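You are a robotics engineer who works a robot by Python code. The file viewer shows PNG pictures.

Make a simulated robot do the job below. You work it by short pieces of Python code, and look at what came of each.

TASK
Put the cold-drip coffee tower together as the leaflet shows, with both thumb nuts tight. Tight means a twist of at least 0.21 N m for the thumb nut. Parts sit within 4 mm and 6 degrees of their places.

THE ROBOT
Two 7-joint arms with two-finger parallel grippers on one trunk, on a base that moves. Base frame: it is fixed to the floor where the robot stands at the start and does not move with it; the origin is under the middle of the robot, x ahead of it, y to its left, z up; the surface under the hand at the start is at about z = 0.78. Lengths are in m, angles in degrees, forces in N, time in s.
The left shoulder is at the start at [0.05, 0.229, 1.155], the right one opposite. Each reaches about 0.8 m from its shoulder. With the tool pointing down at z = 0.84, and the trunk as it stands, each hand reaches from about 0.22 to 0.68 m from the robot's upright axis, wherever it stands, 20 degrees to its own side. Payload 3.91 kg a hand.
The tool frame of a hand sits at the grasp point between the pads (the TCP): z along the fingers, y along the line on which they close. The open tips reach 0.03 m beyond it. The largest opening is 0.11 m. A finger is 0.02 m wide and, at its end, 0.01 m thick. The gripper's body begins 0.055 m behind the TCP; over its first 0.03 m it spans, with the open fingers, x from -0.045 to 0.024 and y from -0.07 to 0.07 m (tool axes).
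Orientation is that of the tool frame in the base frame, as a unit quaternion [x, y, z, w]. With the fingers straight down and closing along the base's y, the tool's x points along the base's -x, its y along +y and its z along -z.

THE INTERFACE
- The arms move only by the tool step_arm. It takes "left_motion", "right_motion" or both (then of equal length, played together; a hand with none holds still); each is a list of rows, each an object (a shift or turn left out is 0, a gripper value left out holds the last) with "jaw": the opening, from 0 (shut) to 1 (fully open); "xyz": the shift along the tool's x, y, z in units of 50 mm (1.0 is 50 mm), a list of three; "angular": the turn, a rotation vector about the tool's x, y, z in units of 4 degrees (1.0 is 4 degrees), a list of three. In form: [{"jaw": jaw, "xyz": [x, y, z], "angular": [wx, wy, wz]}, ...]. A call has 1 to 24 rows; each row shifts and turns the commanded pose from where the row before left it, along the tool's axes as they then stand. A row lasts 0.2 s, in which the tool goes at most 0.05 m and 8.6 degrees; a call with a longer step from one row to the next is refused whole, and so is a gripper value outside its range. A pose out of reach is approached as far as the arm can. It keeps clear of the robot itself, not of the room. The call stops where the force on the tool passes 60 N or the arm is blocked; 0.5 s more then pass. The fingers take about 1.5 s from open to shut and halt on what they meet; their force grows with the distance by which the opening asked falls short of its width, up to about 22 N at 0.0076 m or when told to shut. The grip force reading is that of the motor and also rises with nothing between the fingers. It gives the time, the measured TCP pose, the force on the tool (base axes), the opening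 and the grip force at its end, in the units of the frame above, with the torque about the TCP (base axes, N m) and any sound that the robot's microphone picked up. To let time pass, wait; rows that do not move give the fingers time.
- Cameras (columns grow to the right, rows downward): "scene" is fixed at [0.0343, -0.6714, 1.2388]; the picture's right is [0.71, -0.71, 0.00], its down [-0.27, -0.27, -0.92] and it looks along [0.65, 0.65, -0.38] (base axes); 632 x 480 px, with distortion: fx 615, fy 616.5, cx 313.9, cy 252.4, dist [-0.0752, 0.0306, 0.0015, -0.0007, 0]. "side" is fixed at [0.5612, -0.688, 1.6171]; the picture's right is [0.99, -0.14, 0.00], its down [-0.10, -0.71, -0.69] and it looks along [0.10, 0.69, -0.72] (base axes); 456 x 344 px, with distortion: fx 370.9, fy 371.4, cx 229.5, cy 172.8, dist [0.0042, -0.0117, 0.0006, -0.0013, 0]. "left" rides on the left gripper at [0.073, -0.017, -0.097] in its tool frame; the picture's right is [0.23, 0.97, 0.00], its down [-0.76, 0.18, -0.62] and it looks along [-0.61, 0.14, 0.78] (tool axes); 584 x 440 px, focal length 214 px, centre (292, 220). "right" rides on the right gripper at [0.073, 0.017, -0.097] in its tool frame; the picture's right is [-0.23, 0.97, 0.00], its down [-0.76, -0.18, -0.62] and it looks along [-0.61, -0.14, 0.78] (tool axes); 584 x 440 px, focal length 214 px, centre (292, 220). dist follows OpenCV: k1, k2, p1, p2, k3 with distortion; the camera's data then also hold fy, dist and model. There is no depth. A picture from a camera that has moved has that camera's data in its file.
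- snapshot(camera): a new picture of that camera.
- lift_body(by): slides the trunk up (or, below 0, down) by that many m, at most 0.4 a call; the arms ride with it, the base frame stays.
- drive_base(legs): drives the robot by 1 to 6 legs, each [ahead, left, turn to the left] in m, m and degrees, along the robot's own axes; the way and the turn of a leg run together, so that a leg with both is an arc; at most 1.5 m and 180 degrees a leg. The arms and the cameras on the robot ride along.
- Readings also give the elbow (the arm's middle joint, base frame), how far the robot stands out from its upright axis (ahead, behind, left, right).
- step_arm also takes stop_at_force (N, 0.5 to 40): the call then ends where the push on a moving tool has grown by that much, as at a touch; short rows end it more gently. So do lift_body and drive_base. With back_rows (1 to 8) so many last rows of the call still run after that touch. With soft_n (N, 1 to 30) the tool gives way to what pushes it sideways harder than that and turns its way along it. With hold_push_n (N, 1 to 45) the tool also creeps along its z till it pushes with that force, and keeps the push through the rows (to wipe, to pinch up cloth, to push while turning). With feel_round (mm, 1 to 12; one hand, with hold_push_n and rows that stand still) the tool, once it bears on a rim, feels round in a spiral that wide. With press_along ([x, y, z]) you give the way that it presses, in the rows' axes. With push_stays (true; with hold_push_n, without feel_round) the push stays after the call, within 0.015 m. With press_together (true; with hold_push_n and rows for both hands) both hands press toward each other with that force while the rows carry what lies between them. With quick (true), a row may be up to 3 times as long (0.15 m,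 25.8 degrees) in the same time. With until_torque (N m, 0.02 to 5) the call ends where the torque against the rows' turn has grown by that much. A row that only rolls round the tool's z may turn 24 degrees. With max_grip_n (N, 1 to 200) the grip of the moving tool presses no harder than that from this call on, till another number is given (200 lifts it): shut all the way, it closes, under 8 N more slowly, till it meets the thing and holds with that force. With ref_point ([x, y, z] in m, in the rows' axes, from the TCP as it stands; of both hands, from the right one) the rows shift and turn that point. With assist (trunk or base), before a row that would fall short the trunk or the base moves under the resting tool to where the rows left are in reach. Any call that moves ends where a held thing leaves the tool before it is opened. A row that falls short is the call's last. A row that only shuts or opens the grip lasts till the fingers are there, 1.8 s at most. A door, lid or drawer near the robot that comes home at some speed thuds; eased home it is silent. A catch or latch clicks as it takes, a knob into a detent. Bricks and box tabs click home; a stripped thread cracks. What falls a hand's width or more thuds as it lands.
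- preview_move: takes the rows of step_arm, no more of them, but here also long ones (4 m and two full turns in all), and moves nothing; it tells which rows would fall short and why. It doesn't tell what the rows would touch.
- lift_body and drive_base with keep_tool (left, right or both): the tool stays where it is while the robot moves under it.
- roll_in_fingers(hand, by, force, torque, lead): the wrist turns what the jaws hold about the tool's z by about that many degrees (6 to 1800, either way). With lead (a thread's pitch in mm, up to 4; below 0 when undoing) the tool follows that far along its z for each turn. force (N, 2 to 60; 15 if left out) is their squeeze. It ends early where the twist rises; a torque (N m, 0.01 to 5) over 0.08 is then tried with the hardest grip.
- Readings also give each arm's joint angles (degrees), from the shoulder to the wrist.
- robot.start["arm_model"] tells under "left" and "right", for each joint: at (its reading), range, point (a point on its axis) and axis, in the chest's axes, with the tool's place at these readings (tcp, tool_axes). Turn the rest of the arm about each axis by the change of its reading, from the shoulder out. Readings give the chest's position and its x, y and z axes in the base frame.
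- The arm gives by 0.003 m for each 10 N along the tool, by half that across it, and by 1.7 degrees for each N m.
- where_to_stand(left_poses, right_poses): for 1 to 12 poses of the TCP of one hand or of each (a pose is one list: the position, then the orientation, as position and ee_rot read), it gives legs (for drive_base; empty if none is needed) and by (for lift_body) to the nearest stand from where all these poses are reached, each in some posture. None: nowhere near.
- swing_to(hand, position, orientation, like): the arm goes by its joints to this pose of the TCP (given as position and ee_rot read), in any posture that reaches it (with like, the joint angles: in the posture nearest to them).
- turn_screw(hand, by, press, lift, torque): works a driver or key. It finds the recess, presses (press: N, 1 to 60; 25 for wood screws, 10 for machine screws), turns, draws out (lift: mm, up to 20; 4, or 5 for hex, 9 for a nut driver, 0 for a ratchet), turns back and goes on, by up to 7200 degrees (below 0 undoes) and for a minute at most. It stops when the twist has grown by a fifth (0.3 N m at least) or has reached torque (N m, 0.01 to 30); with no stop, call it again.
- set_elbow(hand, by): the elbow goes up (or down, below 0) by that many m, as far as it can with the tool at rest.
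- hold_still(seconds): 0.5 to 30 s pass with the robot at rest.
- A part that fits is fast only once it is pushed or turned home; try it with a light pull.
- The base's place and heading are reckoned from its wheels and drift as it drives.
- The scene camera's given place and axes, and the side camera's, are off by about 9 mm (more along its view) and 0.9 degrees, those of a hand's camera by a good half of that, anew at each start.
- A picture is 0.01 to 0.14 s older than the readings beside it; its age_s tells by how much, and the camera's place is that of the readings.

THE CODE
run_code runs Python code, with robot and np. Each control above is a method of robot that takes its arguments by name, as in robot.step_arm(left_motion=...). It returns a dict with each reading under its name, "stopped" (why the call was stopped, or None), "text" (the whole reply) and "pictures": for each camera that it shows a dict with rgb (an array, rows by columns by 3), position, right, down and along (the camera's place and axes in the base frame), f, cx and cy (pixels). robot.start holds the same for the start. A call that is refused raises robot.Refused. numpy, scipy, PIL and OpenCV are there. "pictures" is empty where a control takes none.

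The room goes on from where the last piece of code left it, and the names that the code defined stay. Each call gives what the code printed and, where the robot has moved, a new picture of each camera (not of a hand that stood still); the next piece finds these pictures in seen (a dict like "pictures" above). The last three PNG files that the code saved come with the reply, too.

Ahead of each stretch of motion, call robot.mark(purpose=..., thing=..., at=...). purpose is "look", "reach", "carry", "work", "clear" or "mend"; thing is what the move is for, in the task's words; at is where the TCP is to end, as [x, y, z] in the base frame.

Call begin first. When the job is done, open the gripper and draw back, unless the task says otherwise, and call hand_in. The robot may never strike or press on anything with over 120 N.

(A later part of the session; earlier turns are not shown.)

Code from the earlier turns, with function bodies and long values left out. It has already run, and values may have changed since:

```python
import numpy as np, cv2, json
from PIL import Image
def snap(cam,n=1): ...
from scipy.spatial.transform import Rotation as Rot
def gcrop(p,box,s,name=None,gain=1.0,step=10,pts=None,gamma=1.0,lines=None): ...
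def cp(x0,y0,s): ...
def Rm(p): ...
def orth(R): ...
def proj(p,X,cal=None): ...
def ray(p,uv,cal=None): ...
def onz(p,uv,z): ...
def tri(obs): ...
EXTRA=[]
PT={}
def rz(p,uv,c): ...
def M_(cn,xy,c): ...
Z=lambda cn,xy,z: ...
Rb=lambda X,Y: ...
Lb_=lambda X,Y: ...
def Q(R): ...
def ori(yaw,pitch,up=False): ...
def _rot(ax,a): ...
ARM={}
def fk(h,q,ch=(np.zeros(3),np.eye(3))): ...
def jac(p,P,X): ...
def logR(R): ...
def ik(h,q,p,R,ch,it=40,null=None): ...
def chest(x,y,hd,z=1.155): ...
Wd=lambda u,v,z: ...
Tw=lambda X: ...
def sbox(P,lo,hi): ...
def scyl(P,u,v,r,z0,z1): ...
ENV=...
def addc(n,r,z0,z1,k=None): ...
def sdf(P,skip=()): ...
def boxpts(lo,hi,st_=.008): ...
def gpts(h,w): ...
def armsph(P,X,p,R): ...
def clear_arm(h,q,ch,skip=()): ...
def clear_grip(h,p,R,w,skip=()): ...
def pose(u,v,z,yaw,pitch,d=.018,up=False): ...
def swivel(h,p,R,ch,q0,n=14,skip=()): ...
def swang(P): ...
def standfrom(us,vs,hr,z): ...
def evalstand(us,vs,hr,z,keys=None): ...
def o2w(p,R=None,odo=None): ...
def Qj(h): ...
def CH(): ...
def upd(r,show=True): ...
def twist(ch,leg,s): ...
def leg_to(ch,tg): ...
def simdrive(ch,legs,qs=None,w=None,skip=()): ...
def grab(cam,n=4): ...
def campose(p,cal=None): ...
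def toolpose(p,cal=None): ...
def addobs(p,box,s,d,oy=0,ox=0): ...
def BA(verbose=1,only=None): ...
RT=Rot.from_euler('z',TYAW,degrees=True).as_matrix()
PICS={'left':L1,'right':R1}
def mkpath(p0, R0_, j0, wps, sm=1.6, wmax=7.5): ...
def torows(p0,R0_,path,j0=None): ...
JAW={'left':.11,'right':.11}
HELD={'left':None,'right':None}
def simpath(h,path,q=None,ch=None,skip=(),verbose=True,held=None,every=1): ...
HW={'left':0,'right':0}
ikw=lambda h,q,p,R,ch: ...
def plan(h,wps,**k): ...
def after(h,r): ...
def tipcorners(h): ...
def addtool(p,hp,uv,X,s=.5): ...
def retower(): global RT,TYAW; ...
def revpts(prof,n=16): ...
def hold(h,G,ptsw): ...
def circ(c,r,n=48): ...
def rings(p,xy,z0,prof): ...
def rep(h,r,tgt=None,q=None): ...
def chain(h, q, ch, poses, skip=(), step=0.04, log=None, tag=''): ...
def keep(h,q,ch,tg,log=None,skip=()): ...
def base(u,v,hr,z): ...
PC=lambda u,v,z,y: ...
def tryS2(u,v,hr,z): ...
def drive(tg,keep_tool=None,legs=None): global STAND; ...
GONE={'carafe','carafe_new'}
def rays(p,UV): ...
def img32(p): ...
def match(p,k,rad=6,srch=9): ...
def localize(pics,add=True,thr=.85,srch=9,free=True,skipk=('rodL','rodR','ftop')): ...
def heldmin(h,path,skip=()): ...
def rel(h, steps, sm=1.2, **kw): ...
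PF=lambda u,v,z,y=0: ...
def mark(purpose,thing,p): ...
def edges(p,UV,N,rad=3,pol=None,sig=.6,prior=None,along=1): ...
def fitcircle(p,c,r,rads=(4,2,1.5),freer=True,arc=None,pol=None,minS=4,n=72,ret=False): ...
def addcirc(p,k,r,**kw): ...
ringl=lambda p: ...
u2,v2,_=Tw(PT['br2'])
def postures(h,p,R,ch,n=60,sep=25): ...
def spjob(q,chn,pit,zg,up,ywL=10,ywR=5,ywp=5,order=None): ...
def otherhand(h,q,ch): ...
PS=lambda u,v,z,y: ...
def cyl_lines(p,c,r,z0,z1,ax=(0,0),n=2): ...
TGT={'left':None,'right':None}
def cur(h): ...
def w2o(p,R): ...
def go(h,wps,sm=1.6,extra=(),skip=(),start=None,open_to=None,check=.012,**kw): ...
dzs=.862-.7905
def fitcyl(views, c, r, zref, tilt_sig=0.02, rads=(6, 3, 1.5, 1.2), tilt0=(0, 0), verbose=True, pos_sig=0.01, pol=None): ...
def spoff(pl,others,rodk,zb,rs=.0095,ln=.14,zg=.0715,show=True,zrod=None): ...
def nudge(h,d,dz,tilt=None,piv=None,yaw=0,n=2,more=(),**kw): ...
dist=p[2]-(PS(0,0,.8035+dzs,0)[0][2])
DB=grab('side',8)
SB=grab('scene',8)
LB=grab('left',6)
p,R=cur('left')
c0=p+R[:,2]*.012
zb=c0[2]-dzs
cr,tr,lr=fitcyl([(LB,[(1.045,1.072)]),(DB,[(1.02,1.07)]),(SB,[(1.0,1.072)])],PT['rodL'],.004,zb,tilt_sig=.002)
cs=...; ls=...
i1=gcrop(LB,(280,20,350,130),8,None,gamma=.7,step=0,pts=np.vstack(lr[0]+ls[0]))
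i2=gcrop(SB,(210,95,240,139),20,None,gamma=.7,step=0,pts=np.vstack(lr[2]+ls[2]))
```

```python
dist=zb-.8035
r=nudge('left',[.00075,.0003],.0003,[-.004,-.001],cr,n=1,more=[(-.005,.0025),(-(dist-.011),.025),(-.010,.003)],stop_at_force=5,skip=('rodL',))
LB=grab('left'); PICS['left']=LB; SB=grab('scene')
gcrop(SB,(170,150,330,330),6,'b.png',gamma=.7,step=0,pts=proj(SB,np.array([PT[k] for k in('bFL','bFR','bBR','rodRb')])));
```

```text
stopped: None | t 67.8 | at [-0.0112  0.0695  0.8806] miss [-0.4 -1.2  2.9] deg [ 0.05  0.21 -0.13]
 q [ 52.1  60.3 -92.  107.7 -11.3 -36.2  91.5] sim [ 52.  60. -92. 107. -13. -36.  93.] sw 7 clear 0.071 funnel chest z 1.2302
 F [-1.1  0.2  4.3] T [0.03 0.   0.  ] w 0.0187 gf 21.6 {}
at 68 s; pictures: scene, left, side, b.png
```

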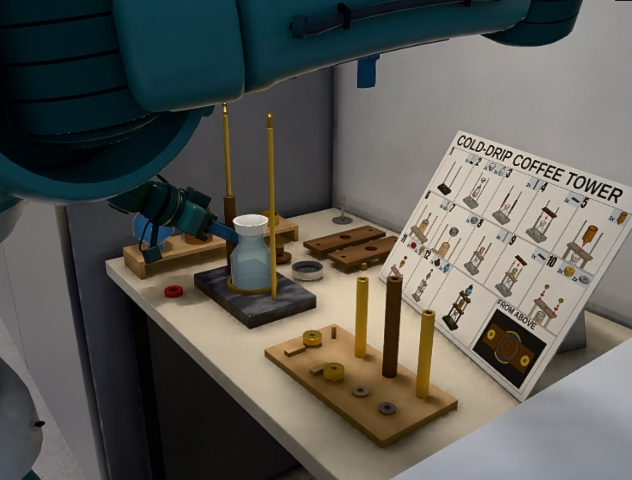

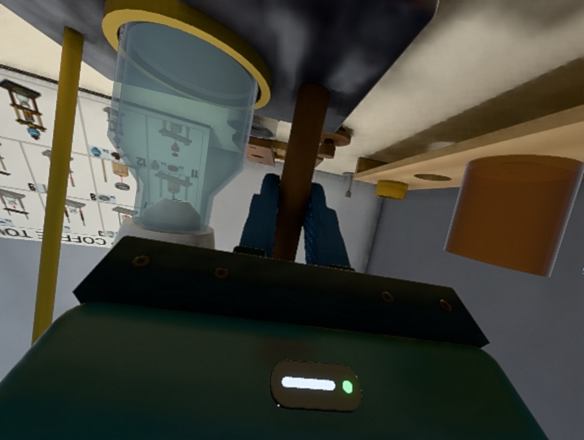

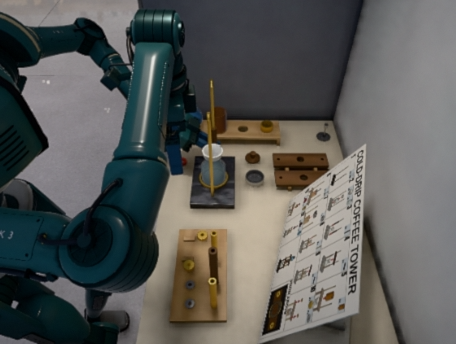

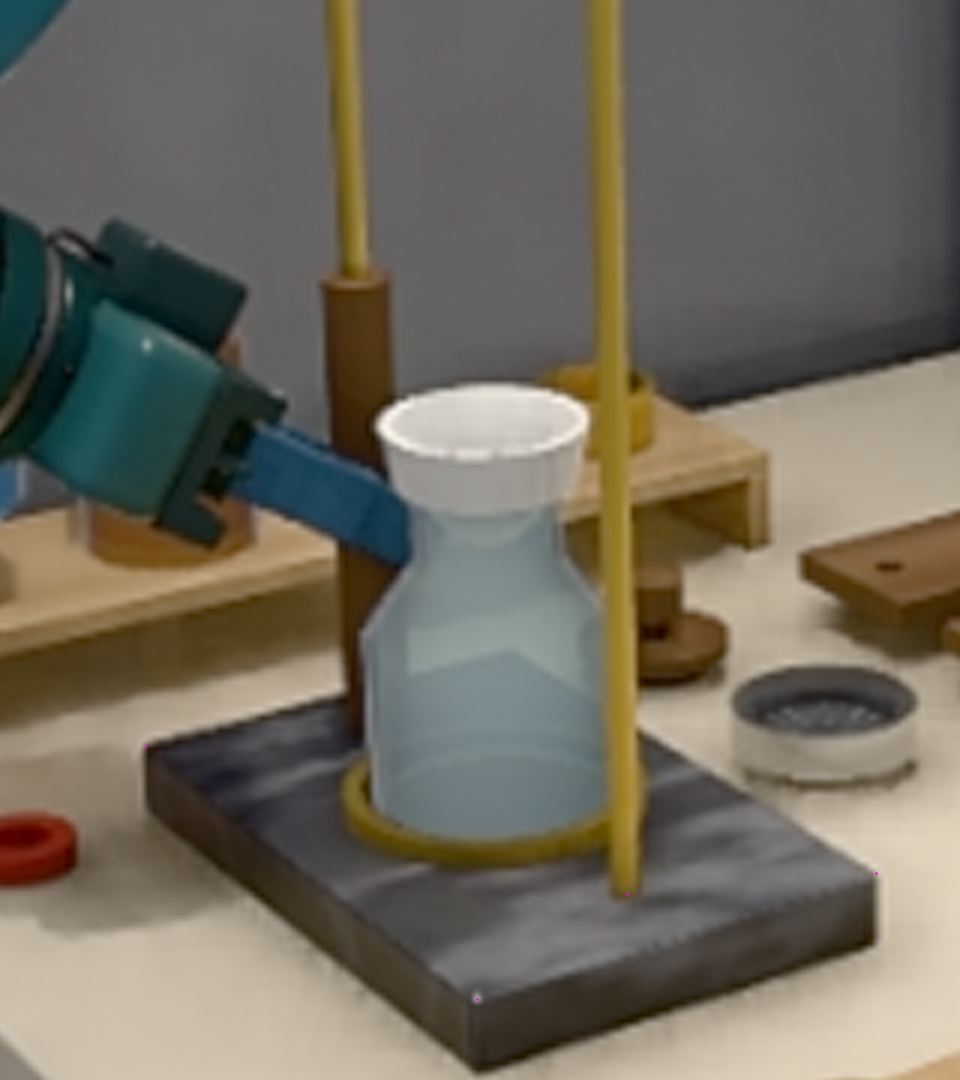

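```python
ENV['spL']=('c',0,.0704,.0095,.8035,.944)
def show(h,wps,j=None,skip=(),every=1,start=None):
    p0,R0_=start or cur(h); hs,hw=HELD[h],HW[h]
    if j is not None: HELD[h]=None; HW[h]=0
    path=mkpath(p0,R0_,JAW[h] if j is None else j,wps); out=simpath(h,path,skip=skip,every=every); HELD[h],HW[h]=hs,hw; return path,out[0]
def worst(h,wps,j=None,skip=(),first=0):
    p0,R0_=cur(h); path=mkpath(p0,R0_,JAW[h] if j is None else j,wps); held=HELD[h] if j is None else None; hw=HW[h] if j is None else 0
    q=Qj(h); ch=CH(); lo,hi=ARM[h]['rng'].T; W={}
    for i,(p,R,jj) in enumerate(path):
        for s in(.5,1): q,e=ikw(h,q,p0+(p-p0)*s,Rot.from_rotvec(logR(R@R0_.T)*s).as_matrix()@R0_,ch)
        p0,R0_=p,R; cg=clear_grip(h,p,R,max(jj,hw),skip); m=np.minimum(q-lo,hi-q)
        it={'arm':clear_arm(h,q,ch,skip),'body':cg[0],'fing':cg[1],'joint':(m.min(),'j%d'%(m.argmin()+1)),'ik':(-e,''),'other':(otherhand(h,q,ch),'')}
        if held is not None:
            D=sdf(held@R.T+p,skip); k=min(D,key=lambda k:D[k].min()); it['held']=(D[k].min(),k)
        for k,v in it.items():
            if (i>=first or k not in('fing','held')) and (k not in W or v[0]<W[k][0]): W[k]=(round(float(v[0]),3),v[1],i+1)
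    print(len(path),'rows',W,'end q',np.round(q).astype(int)); return {k:v[0] for k,v in W.items()}
p0,R0_=cur('left'); GS=PS(u2,v2,.862,-6)
wps=[(p0-R0_[:,2]*.045,R0_,None,.022),(*PS(-.078,.02,.915,-4),None,.04),(*PS(-.07,-.22,.91,-6),.04,.045),(GS[0]-GS[1][:,2]*.055,GS[1],.04,.035)]
W=worst('left',wps,j=.032,first=3)
if W['arm']>.015 and W['body']>.012 and W['fing']>.01 and W['joint']>3:
    mark('reach','brown spacer',GS[0]); r=go('left',wps,open_to=.032)
    LA=grab('left'); PICS['left']=LA
    ls=[proj(LA,X) for k,rr in(('bs1',.0075),('br2',.0095),('bs2',.0075)) for X in cyl_lines(LA,PT[k],rr,.7905,PT[k][2])]
    gcrop(LA,(100,0,500,300),3,'a.png',gamma=.7,step=0,lines=ls)
```

```text
14 rows {'arm': (0.051, 'self', 10), 'body': (0.028, 'funnel', 1), 'joint': (14.543, 'j4', 6), 'ik': (-0.0, '', 14), 'other': (0.166, '', 11), 'fing': (0.017, 'funnel', 4)} end q [ 45   0 -94  94 -13 -81  83]
stopped: None | t 72.0 | at [-0.0385 -0.3253  0.8974] miss [ 0.5 -0.7 -0.1] deg [0.2  0.15 0.28]
 q [ 44.3  -0.9 -93.3  93.7 -13.  -81.5  83.1] sim [ 45.  -0. -94.  94. -13. -81.  83.] sw -35 clear 0.049 self chest z 1.2301
 F [ 0.3  0.  -0.8] T [0.01 0.   0.01] w 0.0398 gf 0.0 {}
at 72 s; pictures: scene, left, side, a.png
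```

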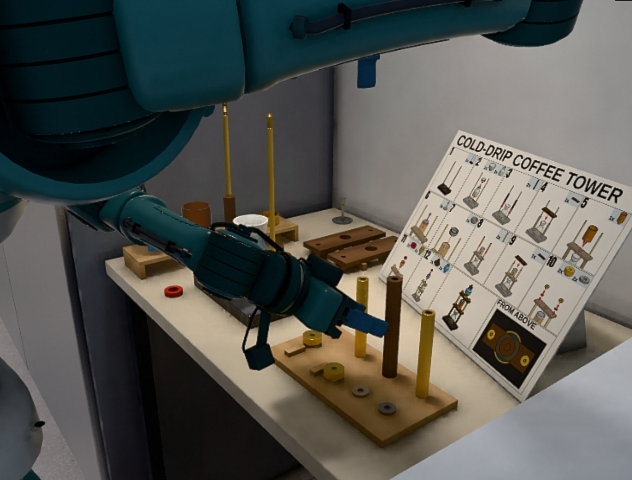

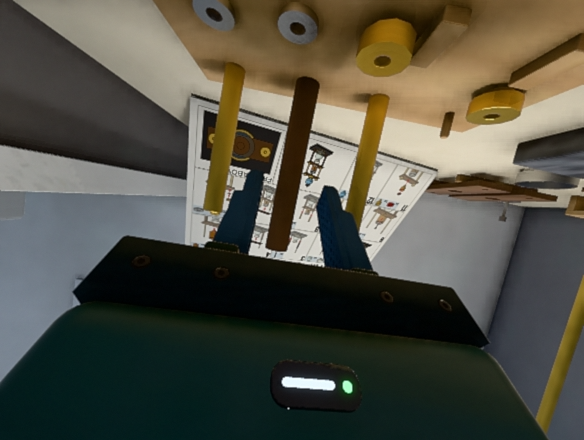

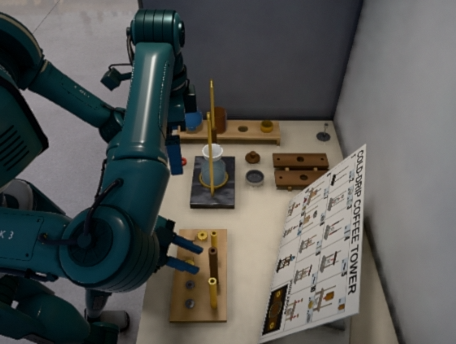

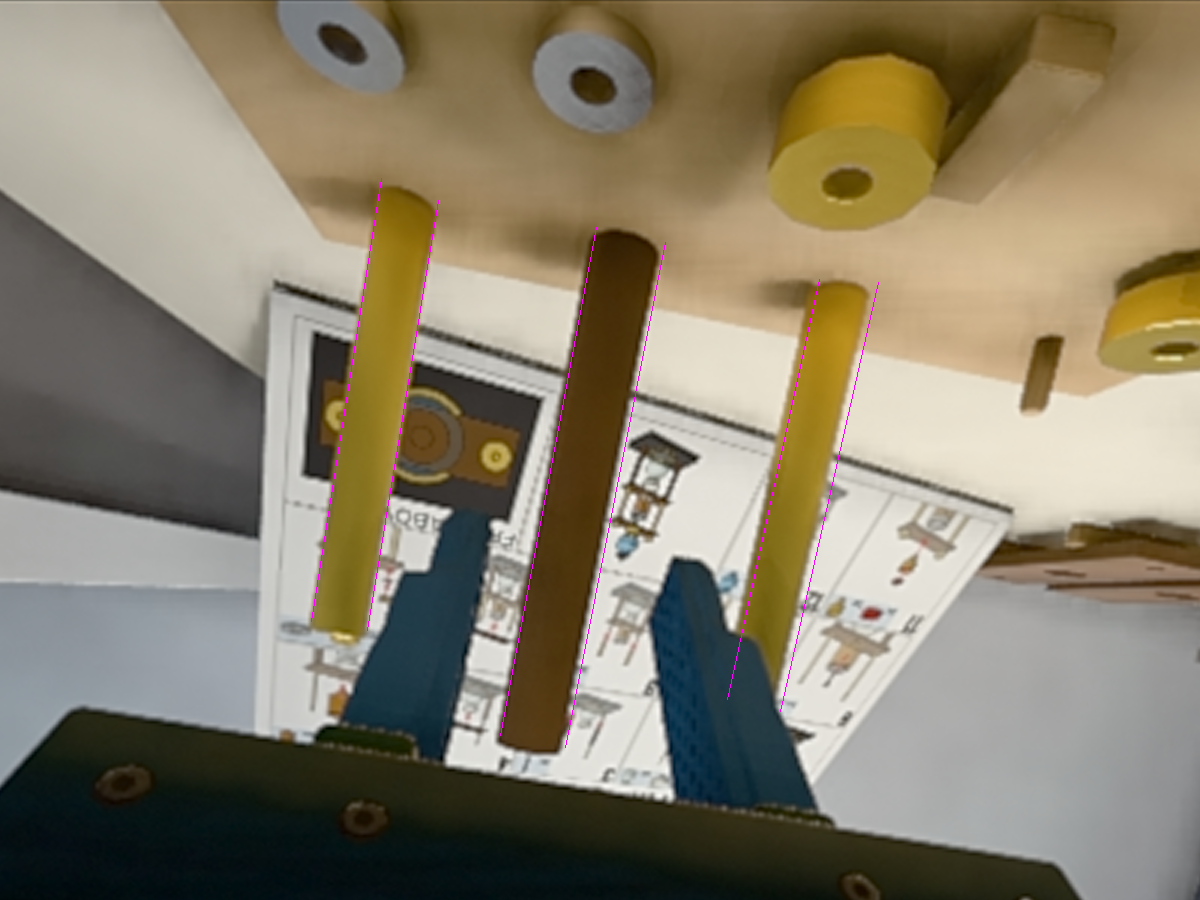

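```python
def addaxis(p,k,r,zr):
    c,t,_=fitcyl([(p,zr)],PT[k],r,zr[0][0],verbose=False,pos_sig=.004)
    z0,z1=zr[0][0],zr[-1][1]; A_,B_=proj(p,c),proj(p,c+t*(z1-z0)+[0,0,z1-z0]); n=np.array([B_[1]-A_[1],A_[0]-B_[0]]); n/=np.linalg.norm(n)
    print(k,'off px',np.round((proj(p,np.array([[*PT[k][:2],z0],[*PT[k][:2],z1]]))-A_)@n,2))
    EXTRA.append(lambda V,_: (proj(p,np.array([[*V[k][:2],z0],[*V[k][:2],z1]]),V)-A_)@n/.4)
addobs(LA,(100,0),3,dict(w2=(341,43),w1=(593,86),nut2=(847,184),nut1=(1174,351)))
addaxis(LA,'bs1',.0075,[(.795,.86)]); addaxis(LA,'br2',.0095,[(.795,.925)]); addaxis(LA,'bs2',.0075,[(.795,.9)]); addaxis(LA,'rodR',.004,[(.82,.9)])
print(BA(only=['bs1','br2','bs2','nut1','nut2','w1','w2','rodL','rodR','rodLb','Bc'])); retower(); print(LA['err']*1000)
ls=[proj(LA,X) for k,rr in(('bs1',.0075),('br2',.0095),('bs2',.0075)) for X in cyl_lines(LA,PT[k],rr,.7905,PT[k][2])]+[proj(LA,X) for X in tipcorners('left')]
gcrop(LA,(150,0,450,260),4,'a.png',gamma=.7,step=0,lines=ls);
```

```text
bs1 off px [2.18 2.19]
br2 off px [1.2  1.29]
bs2 off px [0.2  0.35]
rodR off px [0. 0.]
scene [ -3.892   -2.4615 -18.8597] [ 0.6788 -0.1531 -0.2001]
side [-5.0079 -4.6484 -7.6277] [-0.1397  0.2851  0.215 ]
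left [ 0.4143  1.3061 -4.7888] [ 0.3618 -0.1826 -0.2709]
right [-0.9484 -1.1336  0.3015] [ 0.3193  0.3099 -0.0536]
odo {0: array([0., 0., 0.]), 1: array([-0.0036,  0.0043, -0.0121]), 2: array([-0.0027,  0.0031, -0.0037])}
bs1 [ 0.0161 -0.2713  0.9097] sd [1.2 1.2 1.1] maxres 0.3
br2 [ 0.0172 -0.3308  0.932 ] sd [1.3 1.2 1.1] maxres 0.4
bs2 [ 0.0185 -0.3904  0.9098] sd [1.4 1.3 1.1] maxres 0.3
nut1 [-0.0201 -0.2064  0.8074] sd [1.2 1.1 1.2] maxres 0.6
nut2 [-0.0477 -0.2943  0.8073] sd [1.3 1.2 1.2] maxres 0.5
w1 [-0.0412 -0.3412  0.7962] sd [1.3 1.2 1.2] maxres 0.3
w2 [-0.0377 -0.3878  0.796 ] sd [1.3 1.2 1.2] maxres 0.3
rodL [-0.0005  0.0702  1.1008] sd [1.2 1.3 1. ] maxres 0.4
rodR [-0.0007 -0.0702  1.101 ] sd [1.2 1.2 1. ] maxres 0.2
rodLb [-0.0001  0.0702  0.8042] sd [1.3 1.3 1.2] maxres 0.6
Bc [0.2728 0.0079 0.8044] sd [1.5 1.5 1. ] maxres 0.2
70.57157967476275
[0.6201 0.0724 0.    ] -9.427529108775373 0.14037767770168064
[-0.0645  0.4243 -1.3174  0.2717  0.9376 -0.7642]
at 72 s; pictures: a.png
```

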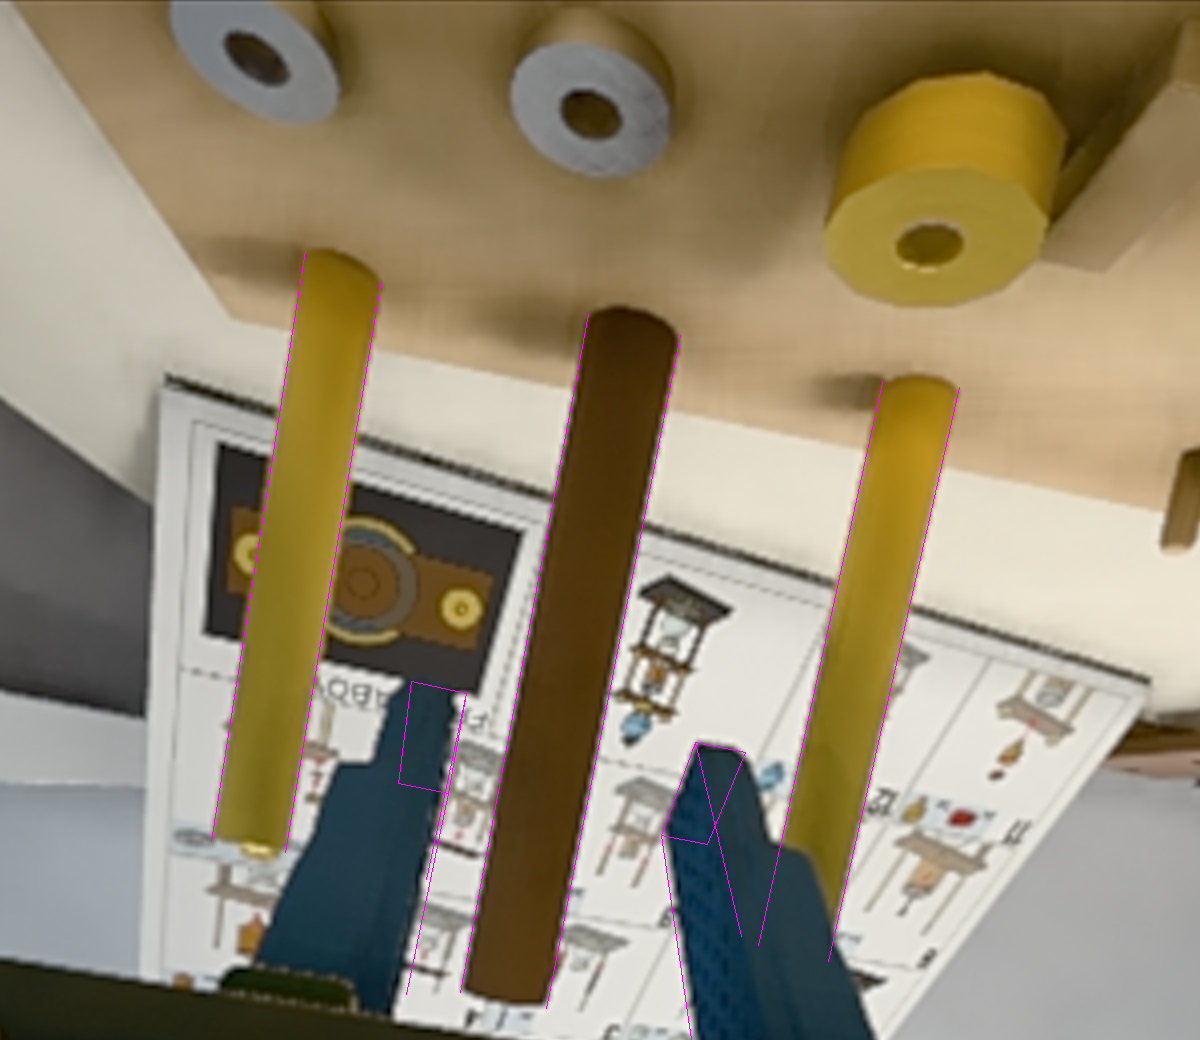

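```python
u2,v2,_=Tw(PT['br2']); dzs=.0715; ZT=.7915; ZB=.804
GS=PS(u2,v2,ZT+dzs,-6); TGT['left']=None
r=go('left',[(*GS,.034,.018)],extra=[{'jaw':0.0}],skip=('br2',))
Gs=cur('left'); ENV.pop('br2'); GONE.add('br2')
HELD['left']=hold('left',Gs,revpts([(.0095,0),(.0095,.14)],8)+Wd(u2,v2,ZT))
wps=[(*PS(u2,v2,.925,-6),None,.02),(*PS(u2+.012,v2+.02,1.0,-6),None,.04),(*PS(.012,-.16,1.02,-4),None,.045),(*PS(.004,-.118,1.07,-2),None,.045),(*PS(.002,-.108,1.125+dzs,-1),None,.045),(*PS(0,-.0702,1.12+dzs,0),None,.025),(*PS(0,-.0702,1.106+dzs,0),None,.01)]
W=worst('left',wps,first=2)
if r['left_gripper_width']>.016 and W['arm']>.015 and W['body']>.012 and W['fing']>.01 and W['joint']>3 and W['other']>.025:
    mark('carry','brown spacer',PS(0,-.0702,ZB+dzs,0)[0]); r=go('left',wps,extra=[{},{}])
    LB=grab('left'); PICS['left']=LB; DB=grab('side',6); RB=grab('right'); SB=grab('scene',6)
    d,ts=spoff(LB,[DB],'rodR',1.106)
    gcrop(RB,(400,120,584,260),6,'b.png',gamma=.7,step=0)
```

```text
stopped: None | t 74.0 | at [ 0.0072 -0.3298  0.8697] miss [-0.9 -0.1  0.3] deg [ 0.07 -0.14 -0.36]
 q [ 45.4  -3.6 -92.5  80.9 -12.3 -70.9  84.6] sim [ 45.  -4. -92.  81. -12. -71.  85.] sw -33 clear 0.043 self chest z 1.2311
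 F [-0.1 -0.8  0.4] T [-0.    0.02 -0.05] w 0.0188 gf 22.3 {}
18 rows {'arm': (0.043, 'self', 1), 'body': (0.031, 'bs1', 1), 'joint': (13.397, 'j4', 18), 'ik': (-0.0, '', 18), 'other': (0.032, '', 13), 'fing': (0.02, 'rodR', 12), 'held': (0.007, 'rodR', 18)} end q [ 69  37 -56 131  34 -95  62]
stopped: None | t 78.1 | at [-0.0106 -0.0687  1.1845] miss [-0.4  1.5  0.6] deg [ 0.02 -0.18 -0.21]
 q [ 69.4  37.5 -56.  130.7  34.6 -94.1  61.3] sim [ 69.  37. -56. 131.  34. -95.  62.] sw -24 clear 0.064 partition chest z 1.2309
 F [-0.1 -0.2 -0.4] T [-0.02 -0.   -0.01] w 0.0188 gf 22.5 {'left_mean force': [0.25, 0.45, -0.11], 'right_mean force': [-0.18, 0.37, -0.25]}
  cyl at [   0.15  -70.46 1101.04] tilt deg [-0.01 -0.01] bias px [-0.38  0.09] inl 97/100
  cyl at [   0.12  -69.2  1101.04] tilt deg [-0.04 -0.1 ] bias px [0.17 0.03] inl 136/136
  move by mm [ 0.03 -1.26]
at 78 s; pictures: scene, left, side, a.png, b.png
```

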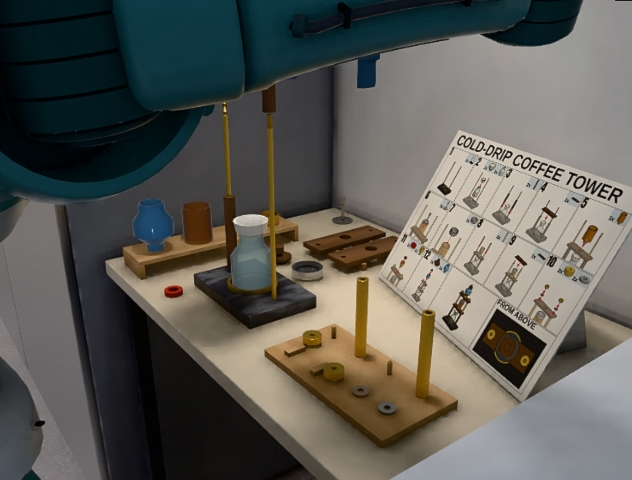

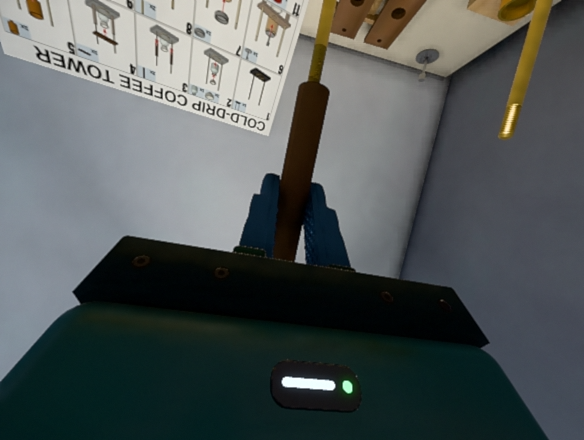

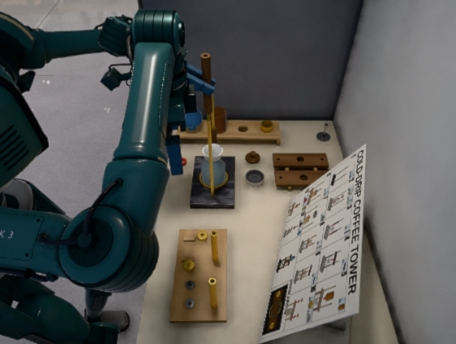

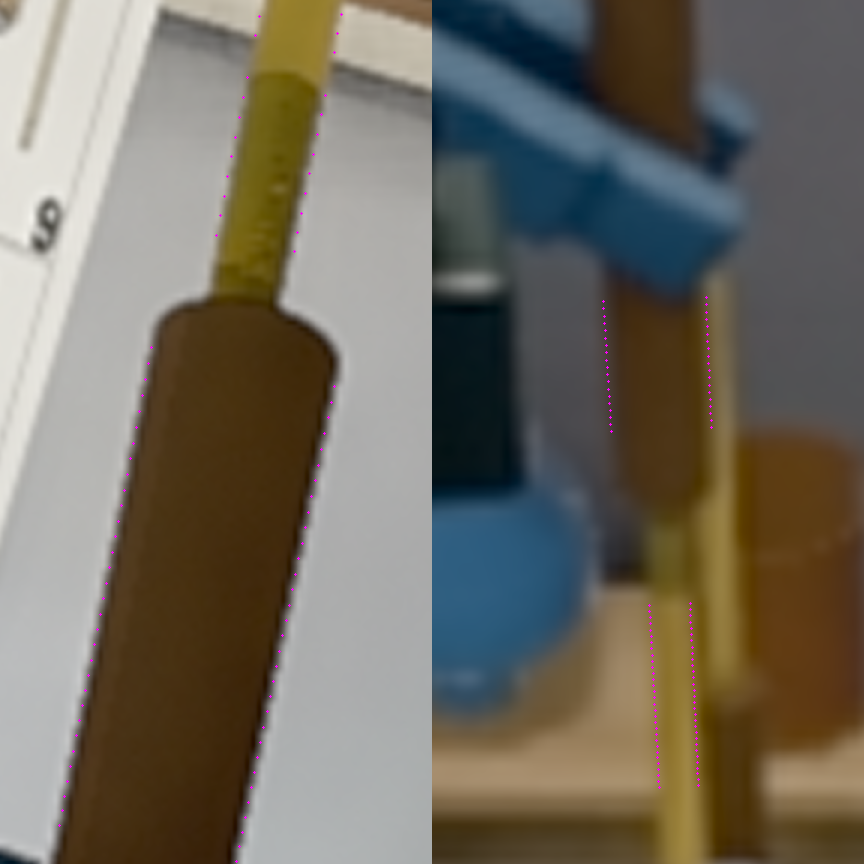

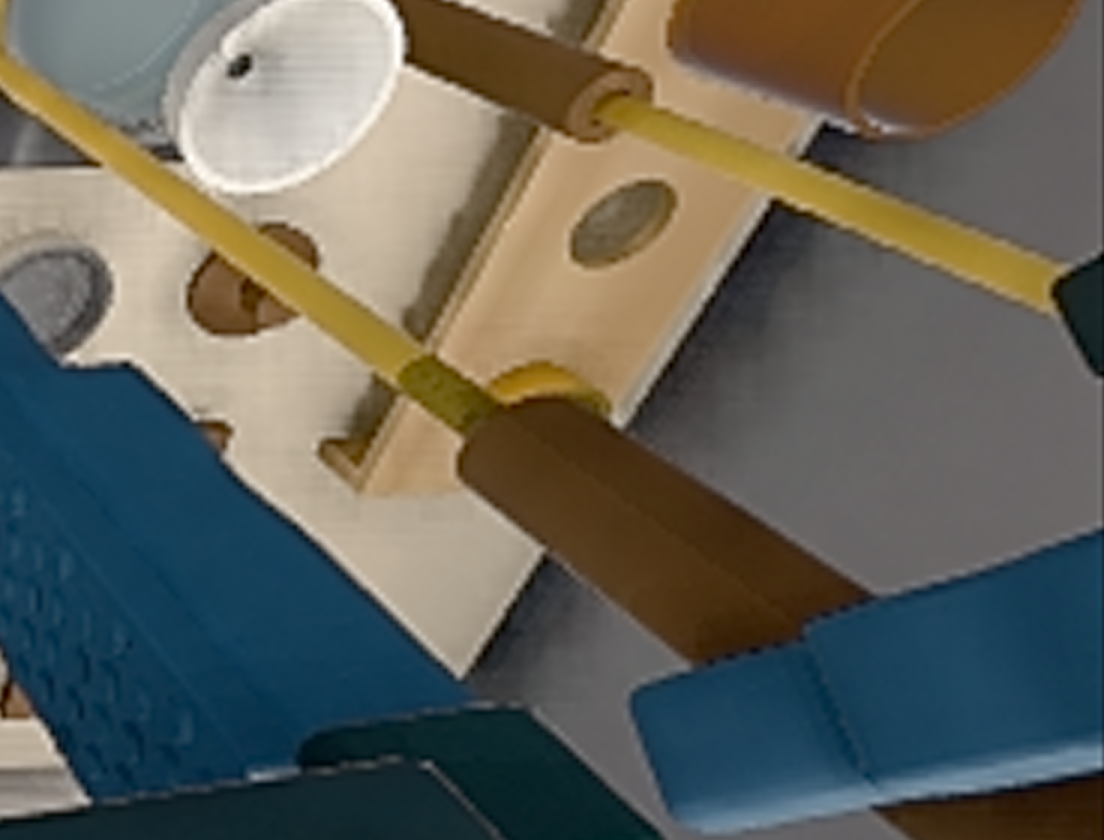

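```python
def multi(views,rodk,c0,rs,zref):
    cr,tr,lr=fitcyl([(q,a_) for q,a_,b_ in views],PT[rodk],.004,zref,tilt_sig=.002)
    cs,ts,ls=fitcyl([(q,b_) for q,a_,b_ in views],c0,rs,zref)
    d=(cr-cs)@RT; print('joint move mm',np.round(d[:2]*1000,2))
    for q,a_,b_ in views:
        a1,_,_=fitcyl([(q,a_)],cr,.004,zref,tilt_sig=.002,verbose=False,pos_sig=.002); a2,_,_=fitcyl([(q,b_)],cs,rs,zref,tilt0=ts[:2],tilt_sig=.006,verbose=False,pos_sig=.002)
        o=Tw(campose(q)[0]); n=Tw(cr)[:2]-o[:2]; n=np.array([n[1],-n[0]])/np.linalg.norm(n); print('   ',q['cam'],'normal',np.round(n,2),'needs %.2f'%(((a1-a2)@RT)[:2]@n*1000),'joint gives %.2f'%(d[:2]@n*1000))
    return d,ts@RT,cr
p,R=cur('left'); c0=p+R[:,2]*.012; zb=1.106
d,ts,cr=multi([(LB,[(1.062,1.078),(1.082,1.097)],[(zb+.003,zb+.052)]),(DB,[(1.03,1.077)],[(zb+.012,zb+.042),(zb+.107,zb+.132)]),(SB,[(1.0,1.075)],[(zb+.003,zb+.03)]),(RB,[(1.03,1.077)],[(zb+.006,zb+.035)])],'rodR',c0,.0095,1.09)
```

```text
cyl at [   0.1   -70.46 1090.  ] tilt deg [-0.11 -0.02] bias px [-0.37  0.09 -0.05  1.86] inl 235/249
  cyl at [   0.06  -69.2  1090.  ] tilt deg [-0.01 -0.09] bias px [0.16 0.02 0.15 2.84] inl 192/200
joint move mm [ 0.04 -1.26]
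    left normal [ 0.11 -0.99] needs 1.26 joint gives 1.26
    side normal [1.   0.09] needs -0.08 joint gives -0.07
    scene normal [ 0.85 -0.52] needs 0.91 joint gives 0.69
code45:8: RuntimeWarning: invalid value encountered in sqrt
  out.append(C_+np.c_[r*(nn*np.sqrt(1-(r/L)**2)-d*r/L),0*zs])
    right normal [ 0.85 -0.52] needs -0.15 joint gives 0.70
at 78 s; pictures: none, as the robot has not moved
```

```python
p,R=cur('left'); zb=(p+R[:,2]*.012)[2]-dzs; dist=zb-ZB
r=nudge('left',[.0001,-.00126],-.0015,None,n=2,more=[(-.028,.004),(-(dist-.0355),.045),(-.010,.003)],stop_at_force=5,skip=('rodR',))
LB=grab('left'); PICS['left']=LB; SB=grab('scene')
```

```text
stopped: stopped in row 10 (left hand): the force on the tool changed by as much as was asked; the commanded pose now lies on the row's line, as far along as the tool got | t 80.8 | at [-0.0116 -0.0699  1.1603] miss [ -1.4   1.  282.4] deg [-0.38 -0.27 -0.11]
 q [ 65.9  38.2 -57.8 131.5  30.4 -92.   62.4] sim [ 36.  38. -77. 110. -13. -60.  79.] sw -24 clear 0.063 partition chest z 1.2308
 F [0.3 0.  1. ] T [0.01 0.04 0.  ] w 0.0188 gf 22.2 {'stopped in row 10 (left hand)': "the force on the tool changed by as much as was asked; the commanded pose now lies on the row's line, as far along as the tool got"}
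at 81 s; pictures: scene, left, side
```

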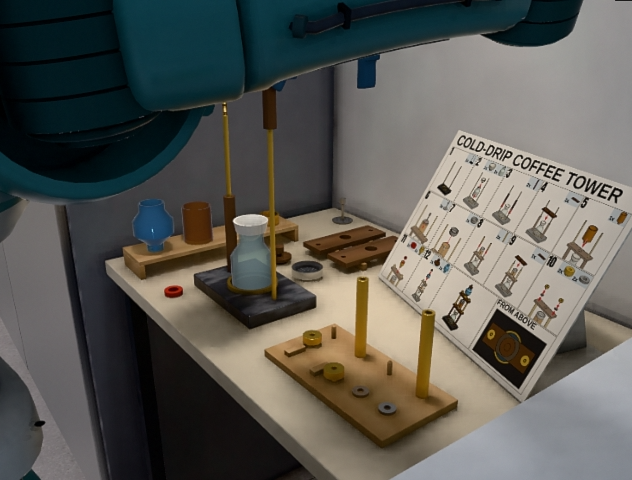

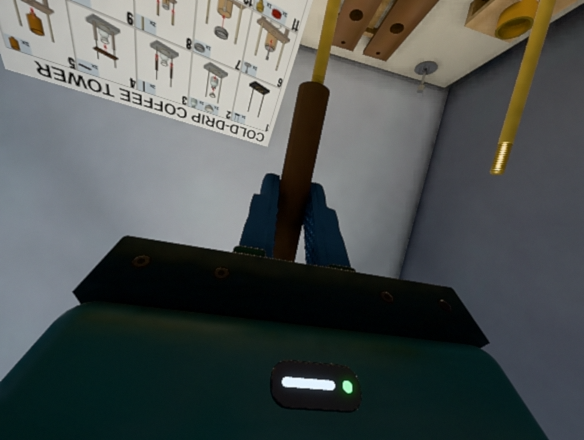

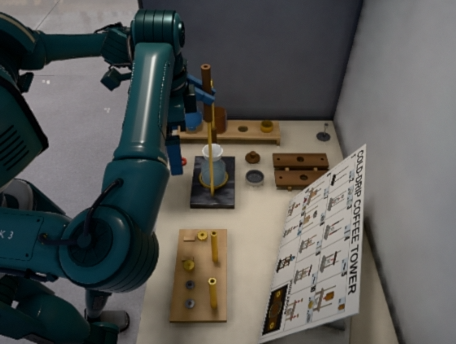

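```python
DB=grab('side',8); SB=grab('scene',8); LB=grab('left',6)
p,R=cur('left'); c0=p+R[:,2]*.012; zb=c0[2]-dzs; print(Tw(c0),zb)
d,ts,cr=multi([(LB,[(1.045,1.072)],[(zb+.003,zb+.052)]),(DB,[(1.0,1.065)],[(zb+.012,zb+.042),(zb+.107,zb+.132)]),(SB,[(1.0,1.072)],[(zb+.003,zb+.05)])],'rodR',c0,.0095,zb)
i1=gcrop(LB,(280,20,350,130),8,None,gamma=.7,step=0); i2=gcrop(SB,(255,105,285,149),20,None,gamma=.7,step=0); Image.fromarray(np.hstack([i1,i2])).save('a.png')
```

```text
[-0.0014 -0.07    1.154 ] 1.0824869430278707
  cyl at [   0.47  -69.87 1082.49] tilt deg [-0.02  0.01] bias px [-0.34  0.12 -0.05] inl 206/217
  cyl at [  -0.38  -70.9  1082.49] tilt deg [-0.08  0.19] bias px [0.16 0.03 0.14] inl 189/197
joint move mm [0.84 1.03]
    left normal [ 0.12 -0.99] needs -0.93 joint gives -0.92
    side normal [1.   0.09] needs 0.82 joint gives 0.93
    scene normal [ 0.85 -0.52] needs 0.19 joint gives 0.18
at 81 s; pictures: a.png
```

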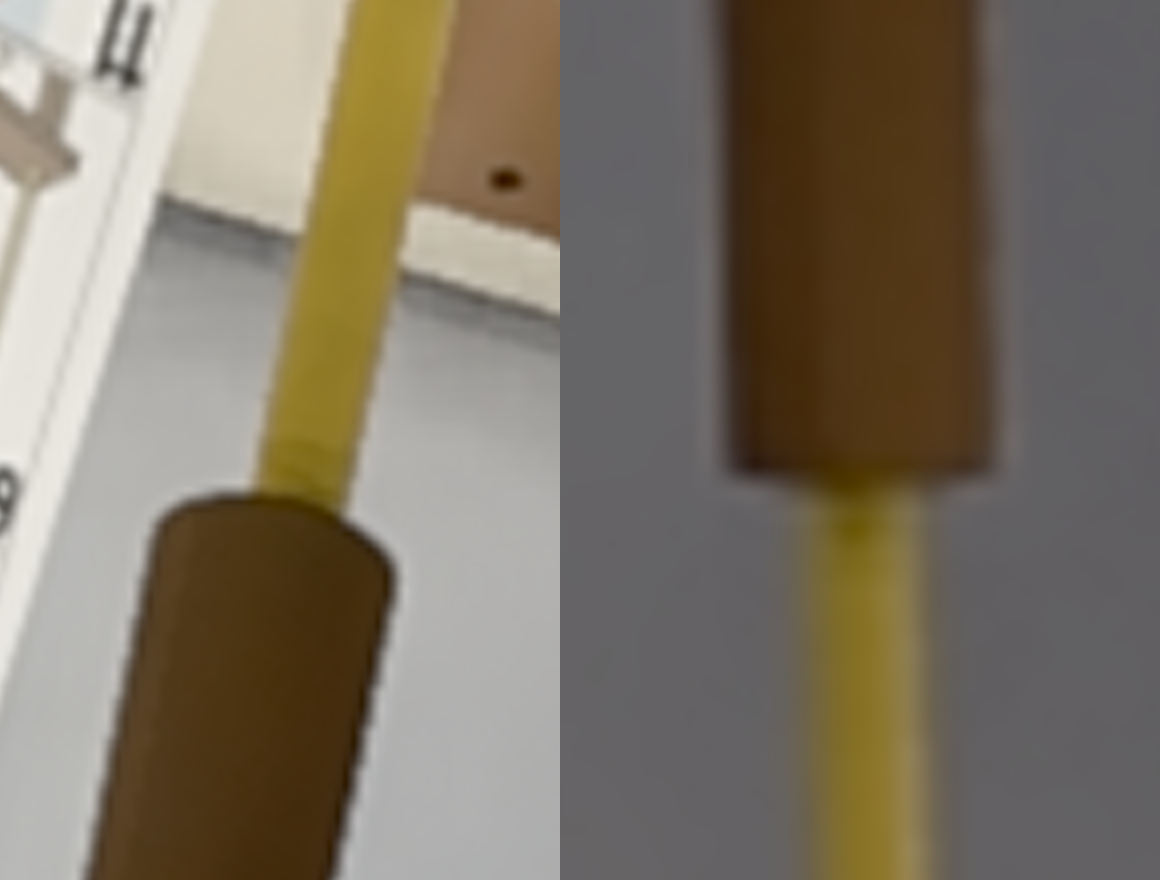

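```python
dist=zb-.001-ZB
r=nudge('left',[.00075,.00085],.0003,None,n=1,more=[(-.005,.0025),(-(dist-.011),.025),(-.010,.003)],stop_at_force=5,skip=('rodR',))
LB=grab('left'); PICS['left']=LB; SB=grab('scene')
```

```text
stopped: stopped in row 18 (left hand): the force on the tool changed by as much as was asked; the commanded pose now lies on the row's line, as far along as the tool got | t 93.5 | at [-0.0111 -0.0702  0.8816] miss [-0.2 -1.1  2.5] deg [ 0.08  0.02 -0.02]
 q [ 35.3  38.8 -75.7 111.  -13.  -60.1  77.7] sim [ 36.  39. -77. 111. -13. -60.  79.] sw -24 clear 0.068 funnel chest z 1.2311
 F [1.1 0.4 0.6] T [ 0.04 -0.01  0.  ] w 0.0188 gf 21.9 {'stopped in row 18 (left hand)': "the force on the tool changed by as much as was asked; the commanded pose now lies on the row's line, as far along as the tool got"}
at 94 s; pictures: scene, left, side
```

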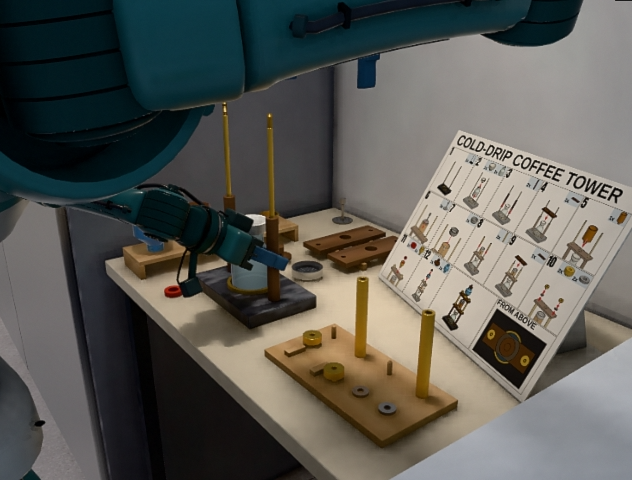

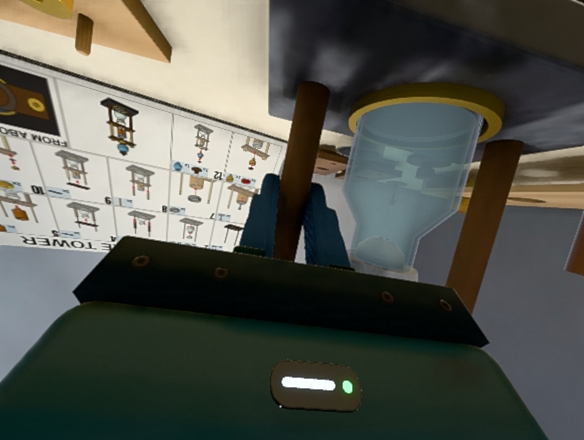

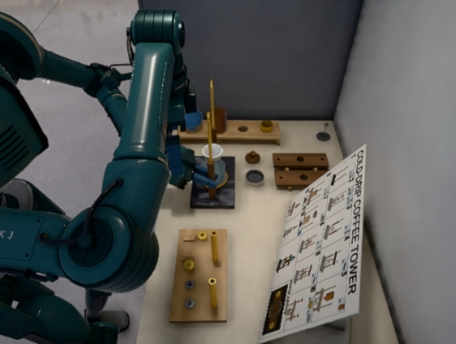

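```python
ENV['spR']=('c',0,-.0702,.0095,.804,.945)
Bc=Tw(PT['Bc']); dB=Tw(PT['B2'])-Tw(PT['B1']); ywB=np.degrees(np.arctan2(dB[1],dB[0])); print(Bc,ywB,np.linalg.norm(dB))
ENV['shelfA']=('b',(.185,.058,.78),(.358,.117,.8045)); ENV['shelfB']=('b',(.186,-.022,.78),(.359,.038,.8045))
PV=lambda u,v,z,y,d=.024,pit=90: pose(u,v,z,y,pit,d)
chn=CH(); cu_,cv2_,_=Tw(PT['chamber'])
log=[]; qr,*_=chain('left',Qj('left'),chn,[PS(-.04,-.07,.905,0),pose(-.07,-.04,1.0,0,55),pose(-.05,0,1.14,0,80),PV(.03,0,1.16,0)],log=log,tag='rise'); print(log,np.round(qr))
def setsw(h,q,ch,sw):
    p,R,P,X=fk(h,q,ch); lo,hi=ARM[h]['rng'].T
    for i in range(60):
        P,X=fk(h,q,ch)[2:]; s0=swang(P)
        if abs(s0-sw)<1: break
        nv=np.linalg.svd(jac(p,P,X))[2][-1]; g=(swang(fk(h,q+nv*.5,ch)[2])-s0)/.5
        qn=q+nv*np.clip((sw-s0)/g,-6,6)
        if ((qn<lo+1)|(qn>hi-1)).any(): break
        q,e=ik(h,qn,p,R,ch,10)
    return q
def tryS3(us,vs,hr,z,sw=None,pr=False):
    log=[]; tg=standfrom(us,vs,hr,z); q=keep('left',qr,chn,tg,log); W=[]
    def c(q,ps,tag,skip=()):
        q,a_,m,e=chain('left',q,tg,ps,log=log,tag=tag,skip=skip); W.append((a_,m,e)); return q
    q=c(q,[PV(.17,.01,1.12,0)],'over')
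    if sw is not None: q=setsw('left',q,tg,sw)
    q=c(q,[PV(Bc[0]+.01,Bc[1],.9,1),PV(Bc[0]+.01,Bc[1],.80,1)],'pick')
    q=c(q,[PV(Bc[0]+.01,Bc[1],.9,1),PV(.17,0,1.1,-45),PV(0,-.01,1.125,-90)],'top'); log.append(str(np.round(q).astype(int)))
    q=c(q,[PV(0,-.01,.948,-90)],'down')
    q=c(q,[PV(0,-.01,1.13,-90),PV(0,.2,1.1,-60),PV(cu_,cv2_,.87,-45)],'chpick')
    q=c(q,[PV(cu_,cv2_,1.0,-45),PV(0,.15,1.2,-50),PV(0,0,1.2,-60),PV(0,0,1.01,-60)],'chplace')
    W=np.array(W); return min(W[:,0].min(),.035)*1000+min(W[:,1].min(),12)*2-W[:,2].max()*3000,np.round(Tw(tg[0])[:2],3),' '.join(log)
out=[]
for us in(-.25,-.23,-.21):
  for vs in(-.12,-.08,-.04):
    for hr in(-30,-42):
      for sw in(None,45):
        out.append(((us,vs,hr,sw),)+tryS3(us,vs,hr,1.275,sw))
out.sort(key=lambda o:-o[1])
for o in out[:8]: print(o)
print([o for o in out if o[0][3] is None][:3])
```

```text
[0.2733 0.0083 0.8044] 1.1185168526109426 0.13935358173517226
['rise[47 part|0 j6|sw-19]'] [  92.   27.  -66.   76.   86. -115.   37.]
((-0.25, -0.08, -30, 45), np.float64(18.96334959877877), array([-0.408, -0.253]), 'keep[41 part|0 j6] over[53 part|12 j6|sw-7] pick[25 rodL|0 j3|sw52] top[46 part|0 j6|sw-21] [ 129  111 -105  136   96 -114  -32] down[19 rodR|5 j6|sw-1] chpick[25 rodR|0 j6|sw-10] chplace[33 part|0 j6|sw11]')
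((-0.25, -0.12, -30, None), np.float64(10.377414684584434), array([-0.408, -0.293]), 'keep[59 part|0 j6] over[85 part|12 j6|sw-6] pick[-6 rodR|18 j4|sw11] top[8 rodL|11 j4|sw-1] [ 81 119 -70 133 102 -96 -45] down[19 rodR|9 j4|sw20] chpick[25 rodR|9 j4|sw23] chplace[43 part|8 j6|sw16]')
((-0.25, -0.12, -42, None), np.float64(10.019791435436646), array([-0.44 , -0.257]), 'keep[54 part|0 j6] over[85 part|13 j6|sw-3] pick[5 rodR|18 j4|sw32] top[26 rodL|11 j4|sw-4] [ 87 130 -74 133 101 -99 -44] down[19 rodR|9 j4|sw15] chpick[25 rodR|2 j2|sw5] chplace[43 part|2 j2|sw12]')
((-0.23, -0.12, -30, None), np.float64(9.32010656426953), array([-0.388, -0.293]), 'keep[53 part|0 j6] over[81 part|13 j6|sw-5] pick[-2 rodL|21 j6|sw17] top[5 rodL|7 j4|sw-2] [ 83 122 -70 137 103 -97 -44] down[19 rodR|5 j4|sw20] chpick[25 rodR|5 j4|sw18] chplace[43 part|6 j4|sw16]')
((-0.21, -0.12, -30, None), np.float64(5.126710138852489), array([-0.368, -0.293]), 'keep[48 part|0 j6] over[77 part|13 j6|sw-4] pick[0 rodL|22 j6|sw22] top[16 rodL|3 j4|sw-2] [ 85 126 -71 140 104 -97 -44] down[19 rodR|2 j4|sw19] chpick[25 rodR|2 j4|sw13] chplace[43 part|3 j4|sw15]')
((-0.25, -0.08, -42, None), np.float64(3.610770723736674), array([-0.44 , -0.217]), 'keep[38 part|0 j6] over[53 part|13 j6|sw-3] pick[0 rodL|22 j6|sw26] top[11 rodL|8 j4|sw-3] [ 85 124 -72 136 102 -98 -35] down[19 rodR|6 j4|sw19] chpick[25 rodR|2 j2|sw9] chplace[34 part|2 j2|sw16]')
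((-0.25, -0.08, -30, None), np.float64(1.7742427096012414), array([-0.408, -0.253]), 'keep[41 part|0 j6] over[53 part|12 j6|sw-7] pick[-11 rodL|19 j6|sw8] top[-11 rodL|8 j4|sw-2] [ 80 112 -67 136 102 -97 -35] down[19 rodR|6 j4|sw19] chpick[25 rodR|6 j4|sw26] chplace[33 part|7 j4|sw16]')
((-0.25, -0.04, -30, 45), np.float64(-6.037196924908823), array([-0.408, -0.213]), 'keep[18 part|0 j6] over[26 part|10 j6|sw-8] pick[21 rodL|0 j3|sw50] top[21 part|0 j6|sw-21] [ 149  105 -125  137   97 -114  -22] down[16 part|0 j3|sw0] chpick[-1 part|0 j6|sw-10] chplace[-6 part|1 j6|sw11]')
[((-0.25, -0.12, -30, None), np.float64(10.377414684584434), array([-0.408, -0.293]), 'keep[59 part|0 j6] over[85 part|12 j6|sw-6] pick[-6 rodR|18 j4|sw11] top[8 rodL|11 j4|sw-1] [ 81 119 -70 133 102 -96 -45] down[19 rodR|9 j4|sw20] chpick[25 rodR|9 j4|sw23] chplace[43 part|8 j6|sw16]'), ((-0.25, -0.12, -42, None), np.float64(10.019791435436646), array([-0.44 , -0.257]), 'keep[54 part|0 j6] over[85 part|13 j6|sw-3] pick[5 rodR|18 j4|sw32] top[26 rodL|11 j4|sw-4] [ 87 130 -74 133 101 -99 -44] down[19 rodR|9 j4|sw15] chpick[25 rodR|2 j2|sw5] chplace[43 part|2 j2|sw12]'), ((-0.23, -0.12, -30, None), np.float64(9.32010656426953), array([-0.388, -0.293]), 'keep[53 part|0 j6] over[81 part|13 j6|sw-5] pick[-2 rodL|21 j6|sw17] top[5 rodL|7 j4|sw-2] [ 83 122 -70 137 103 -97 -44] down[19 rodR|5 j4|sw20] chpick[25 rodR|5 j4|sw18] chplace[43 part|6 j4|sw16]')]
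at 94 s; pictures: none, as the robot has not moved
```

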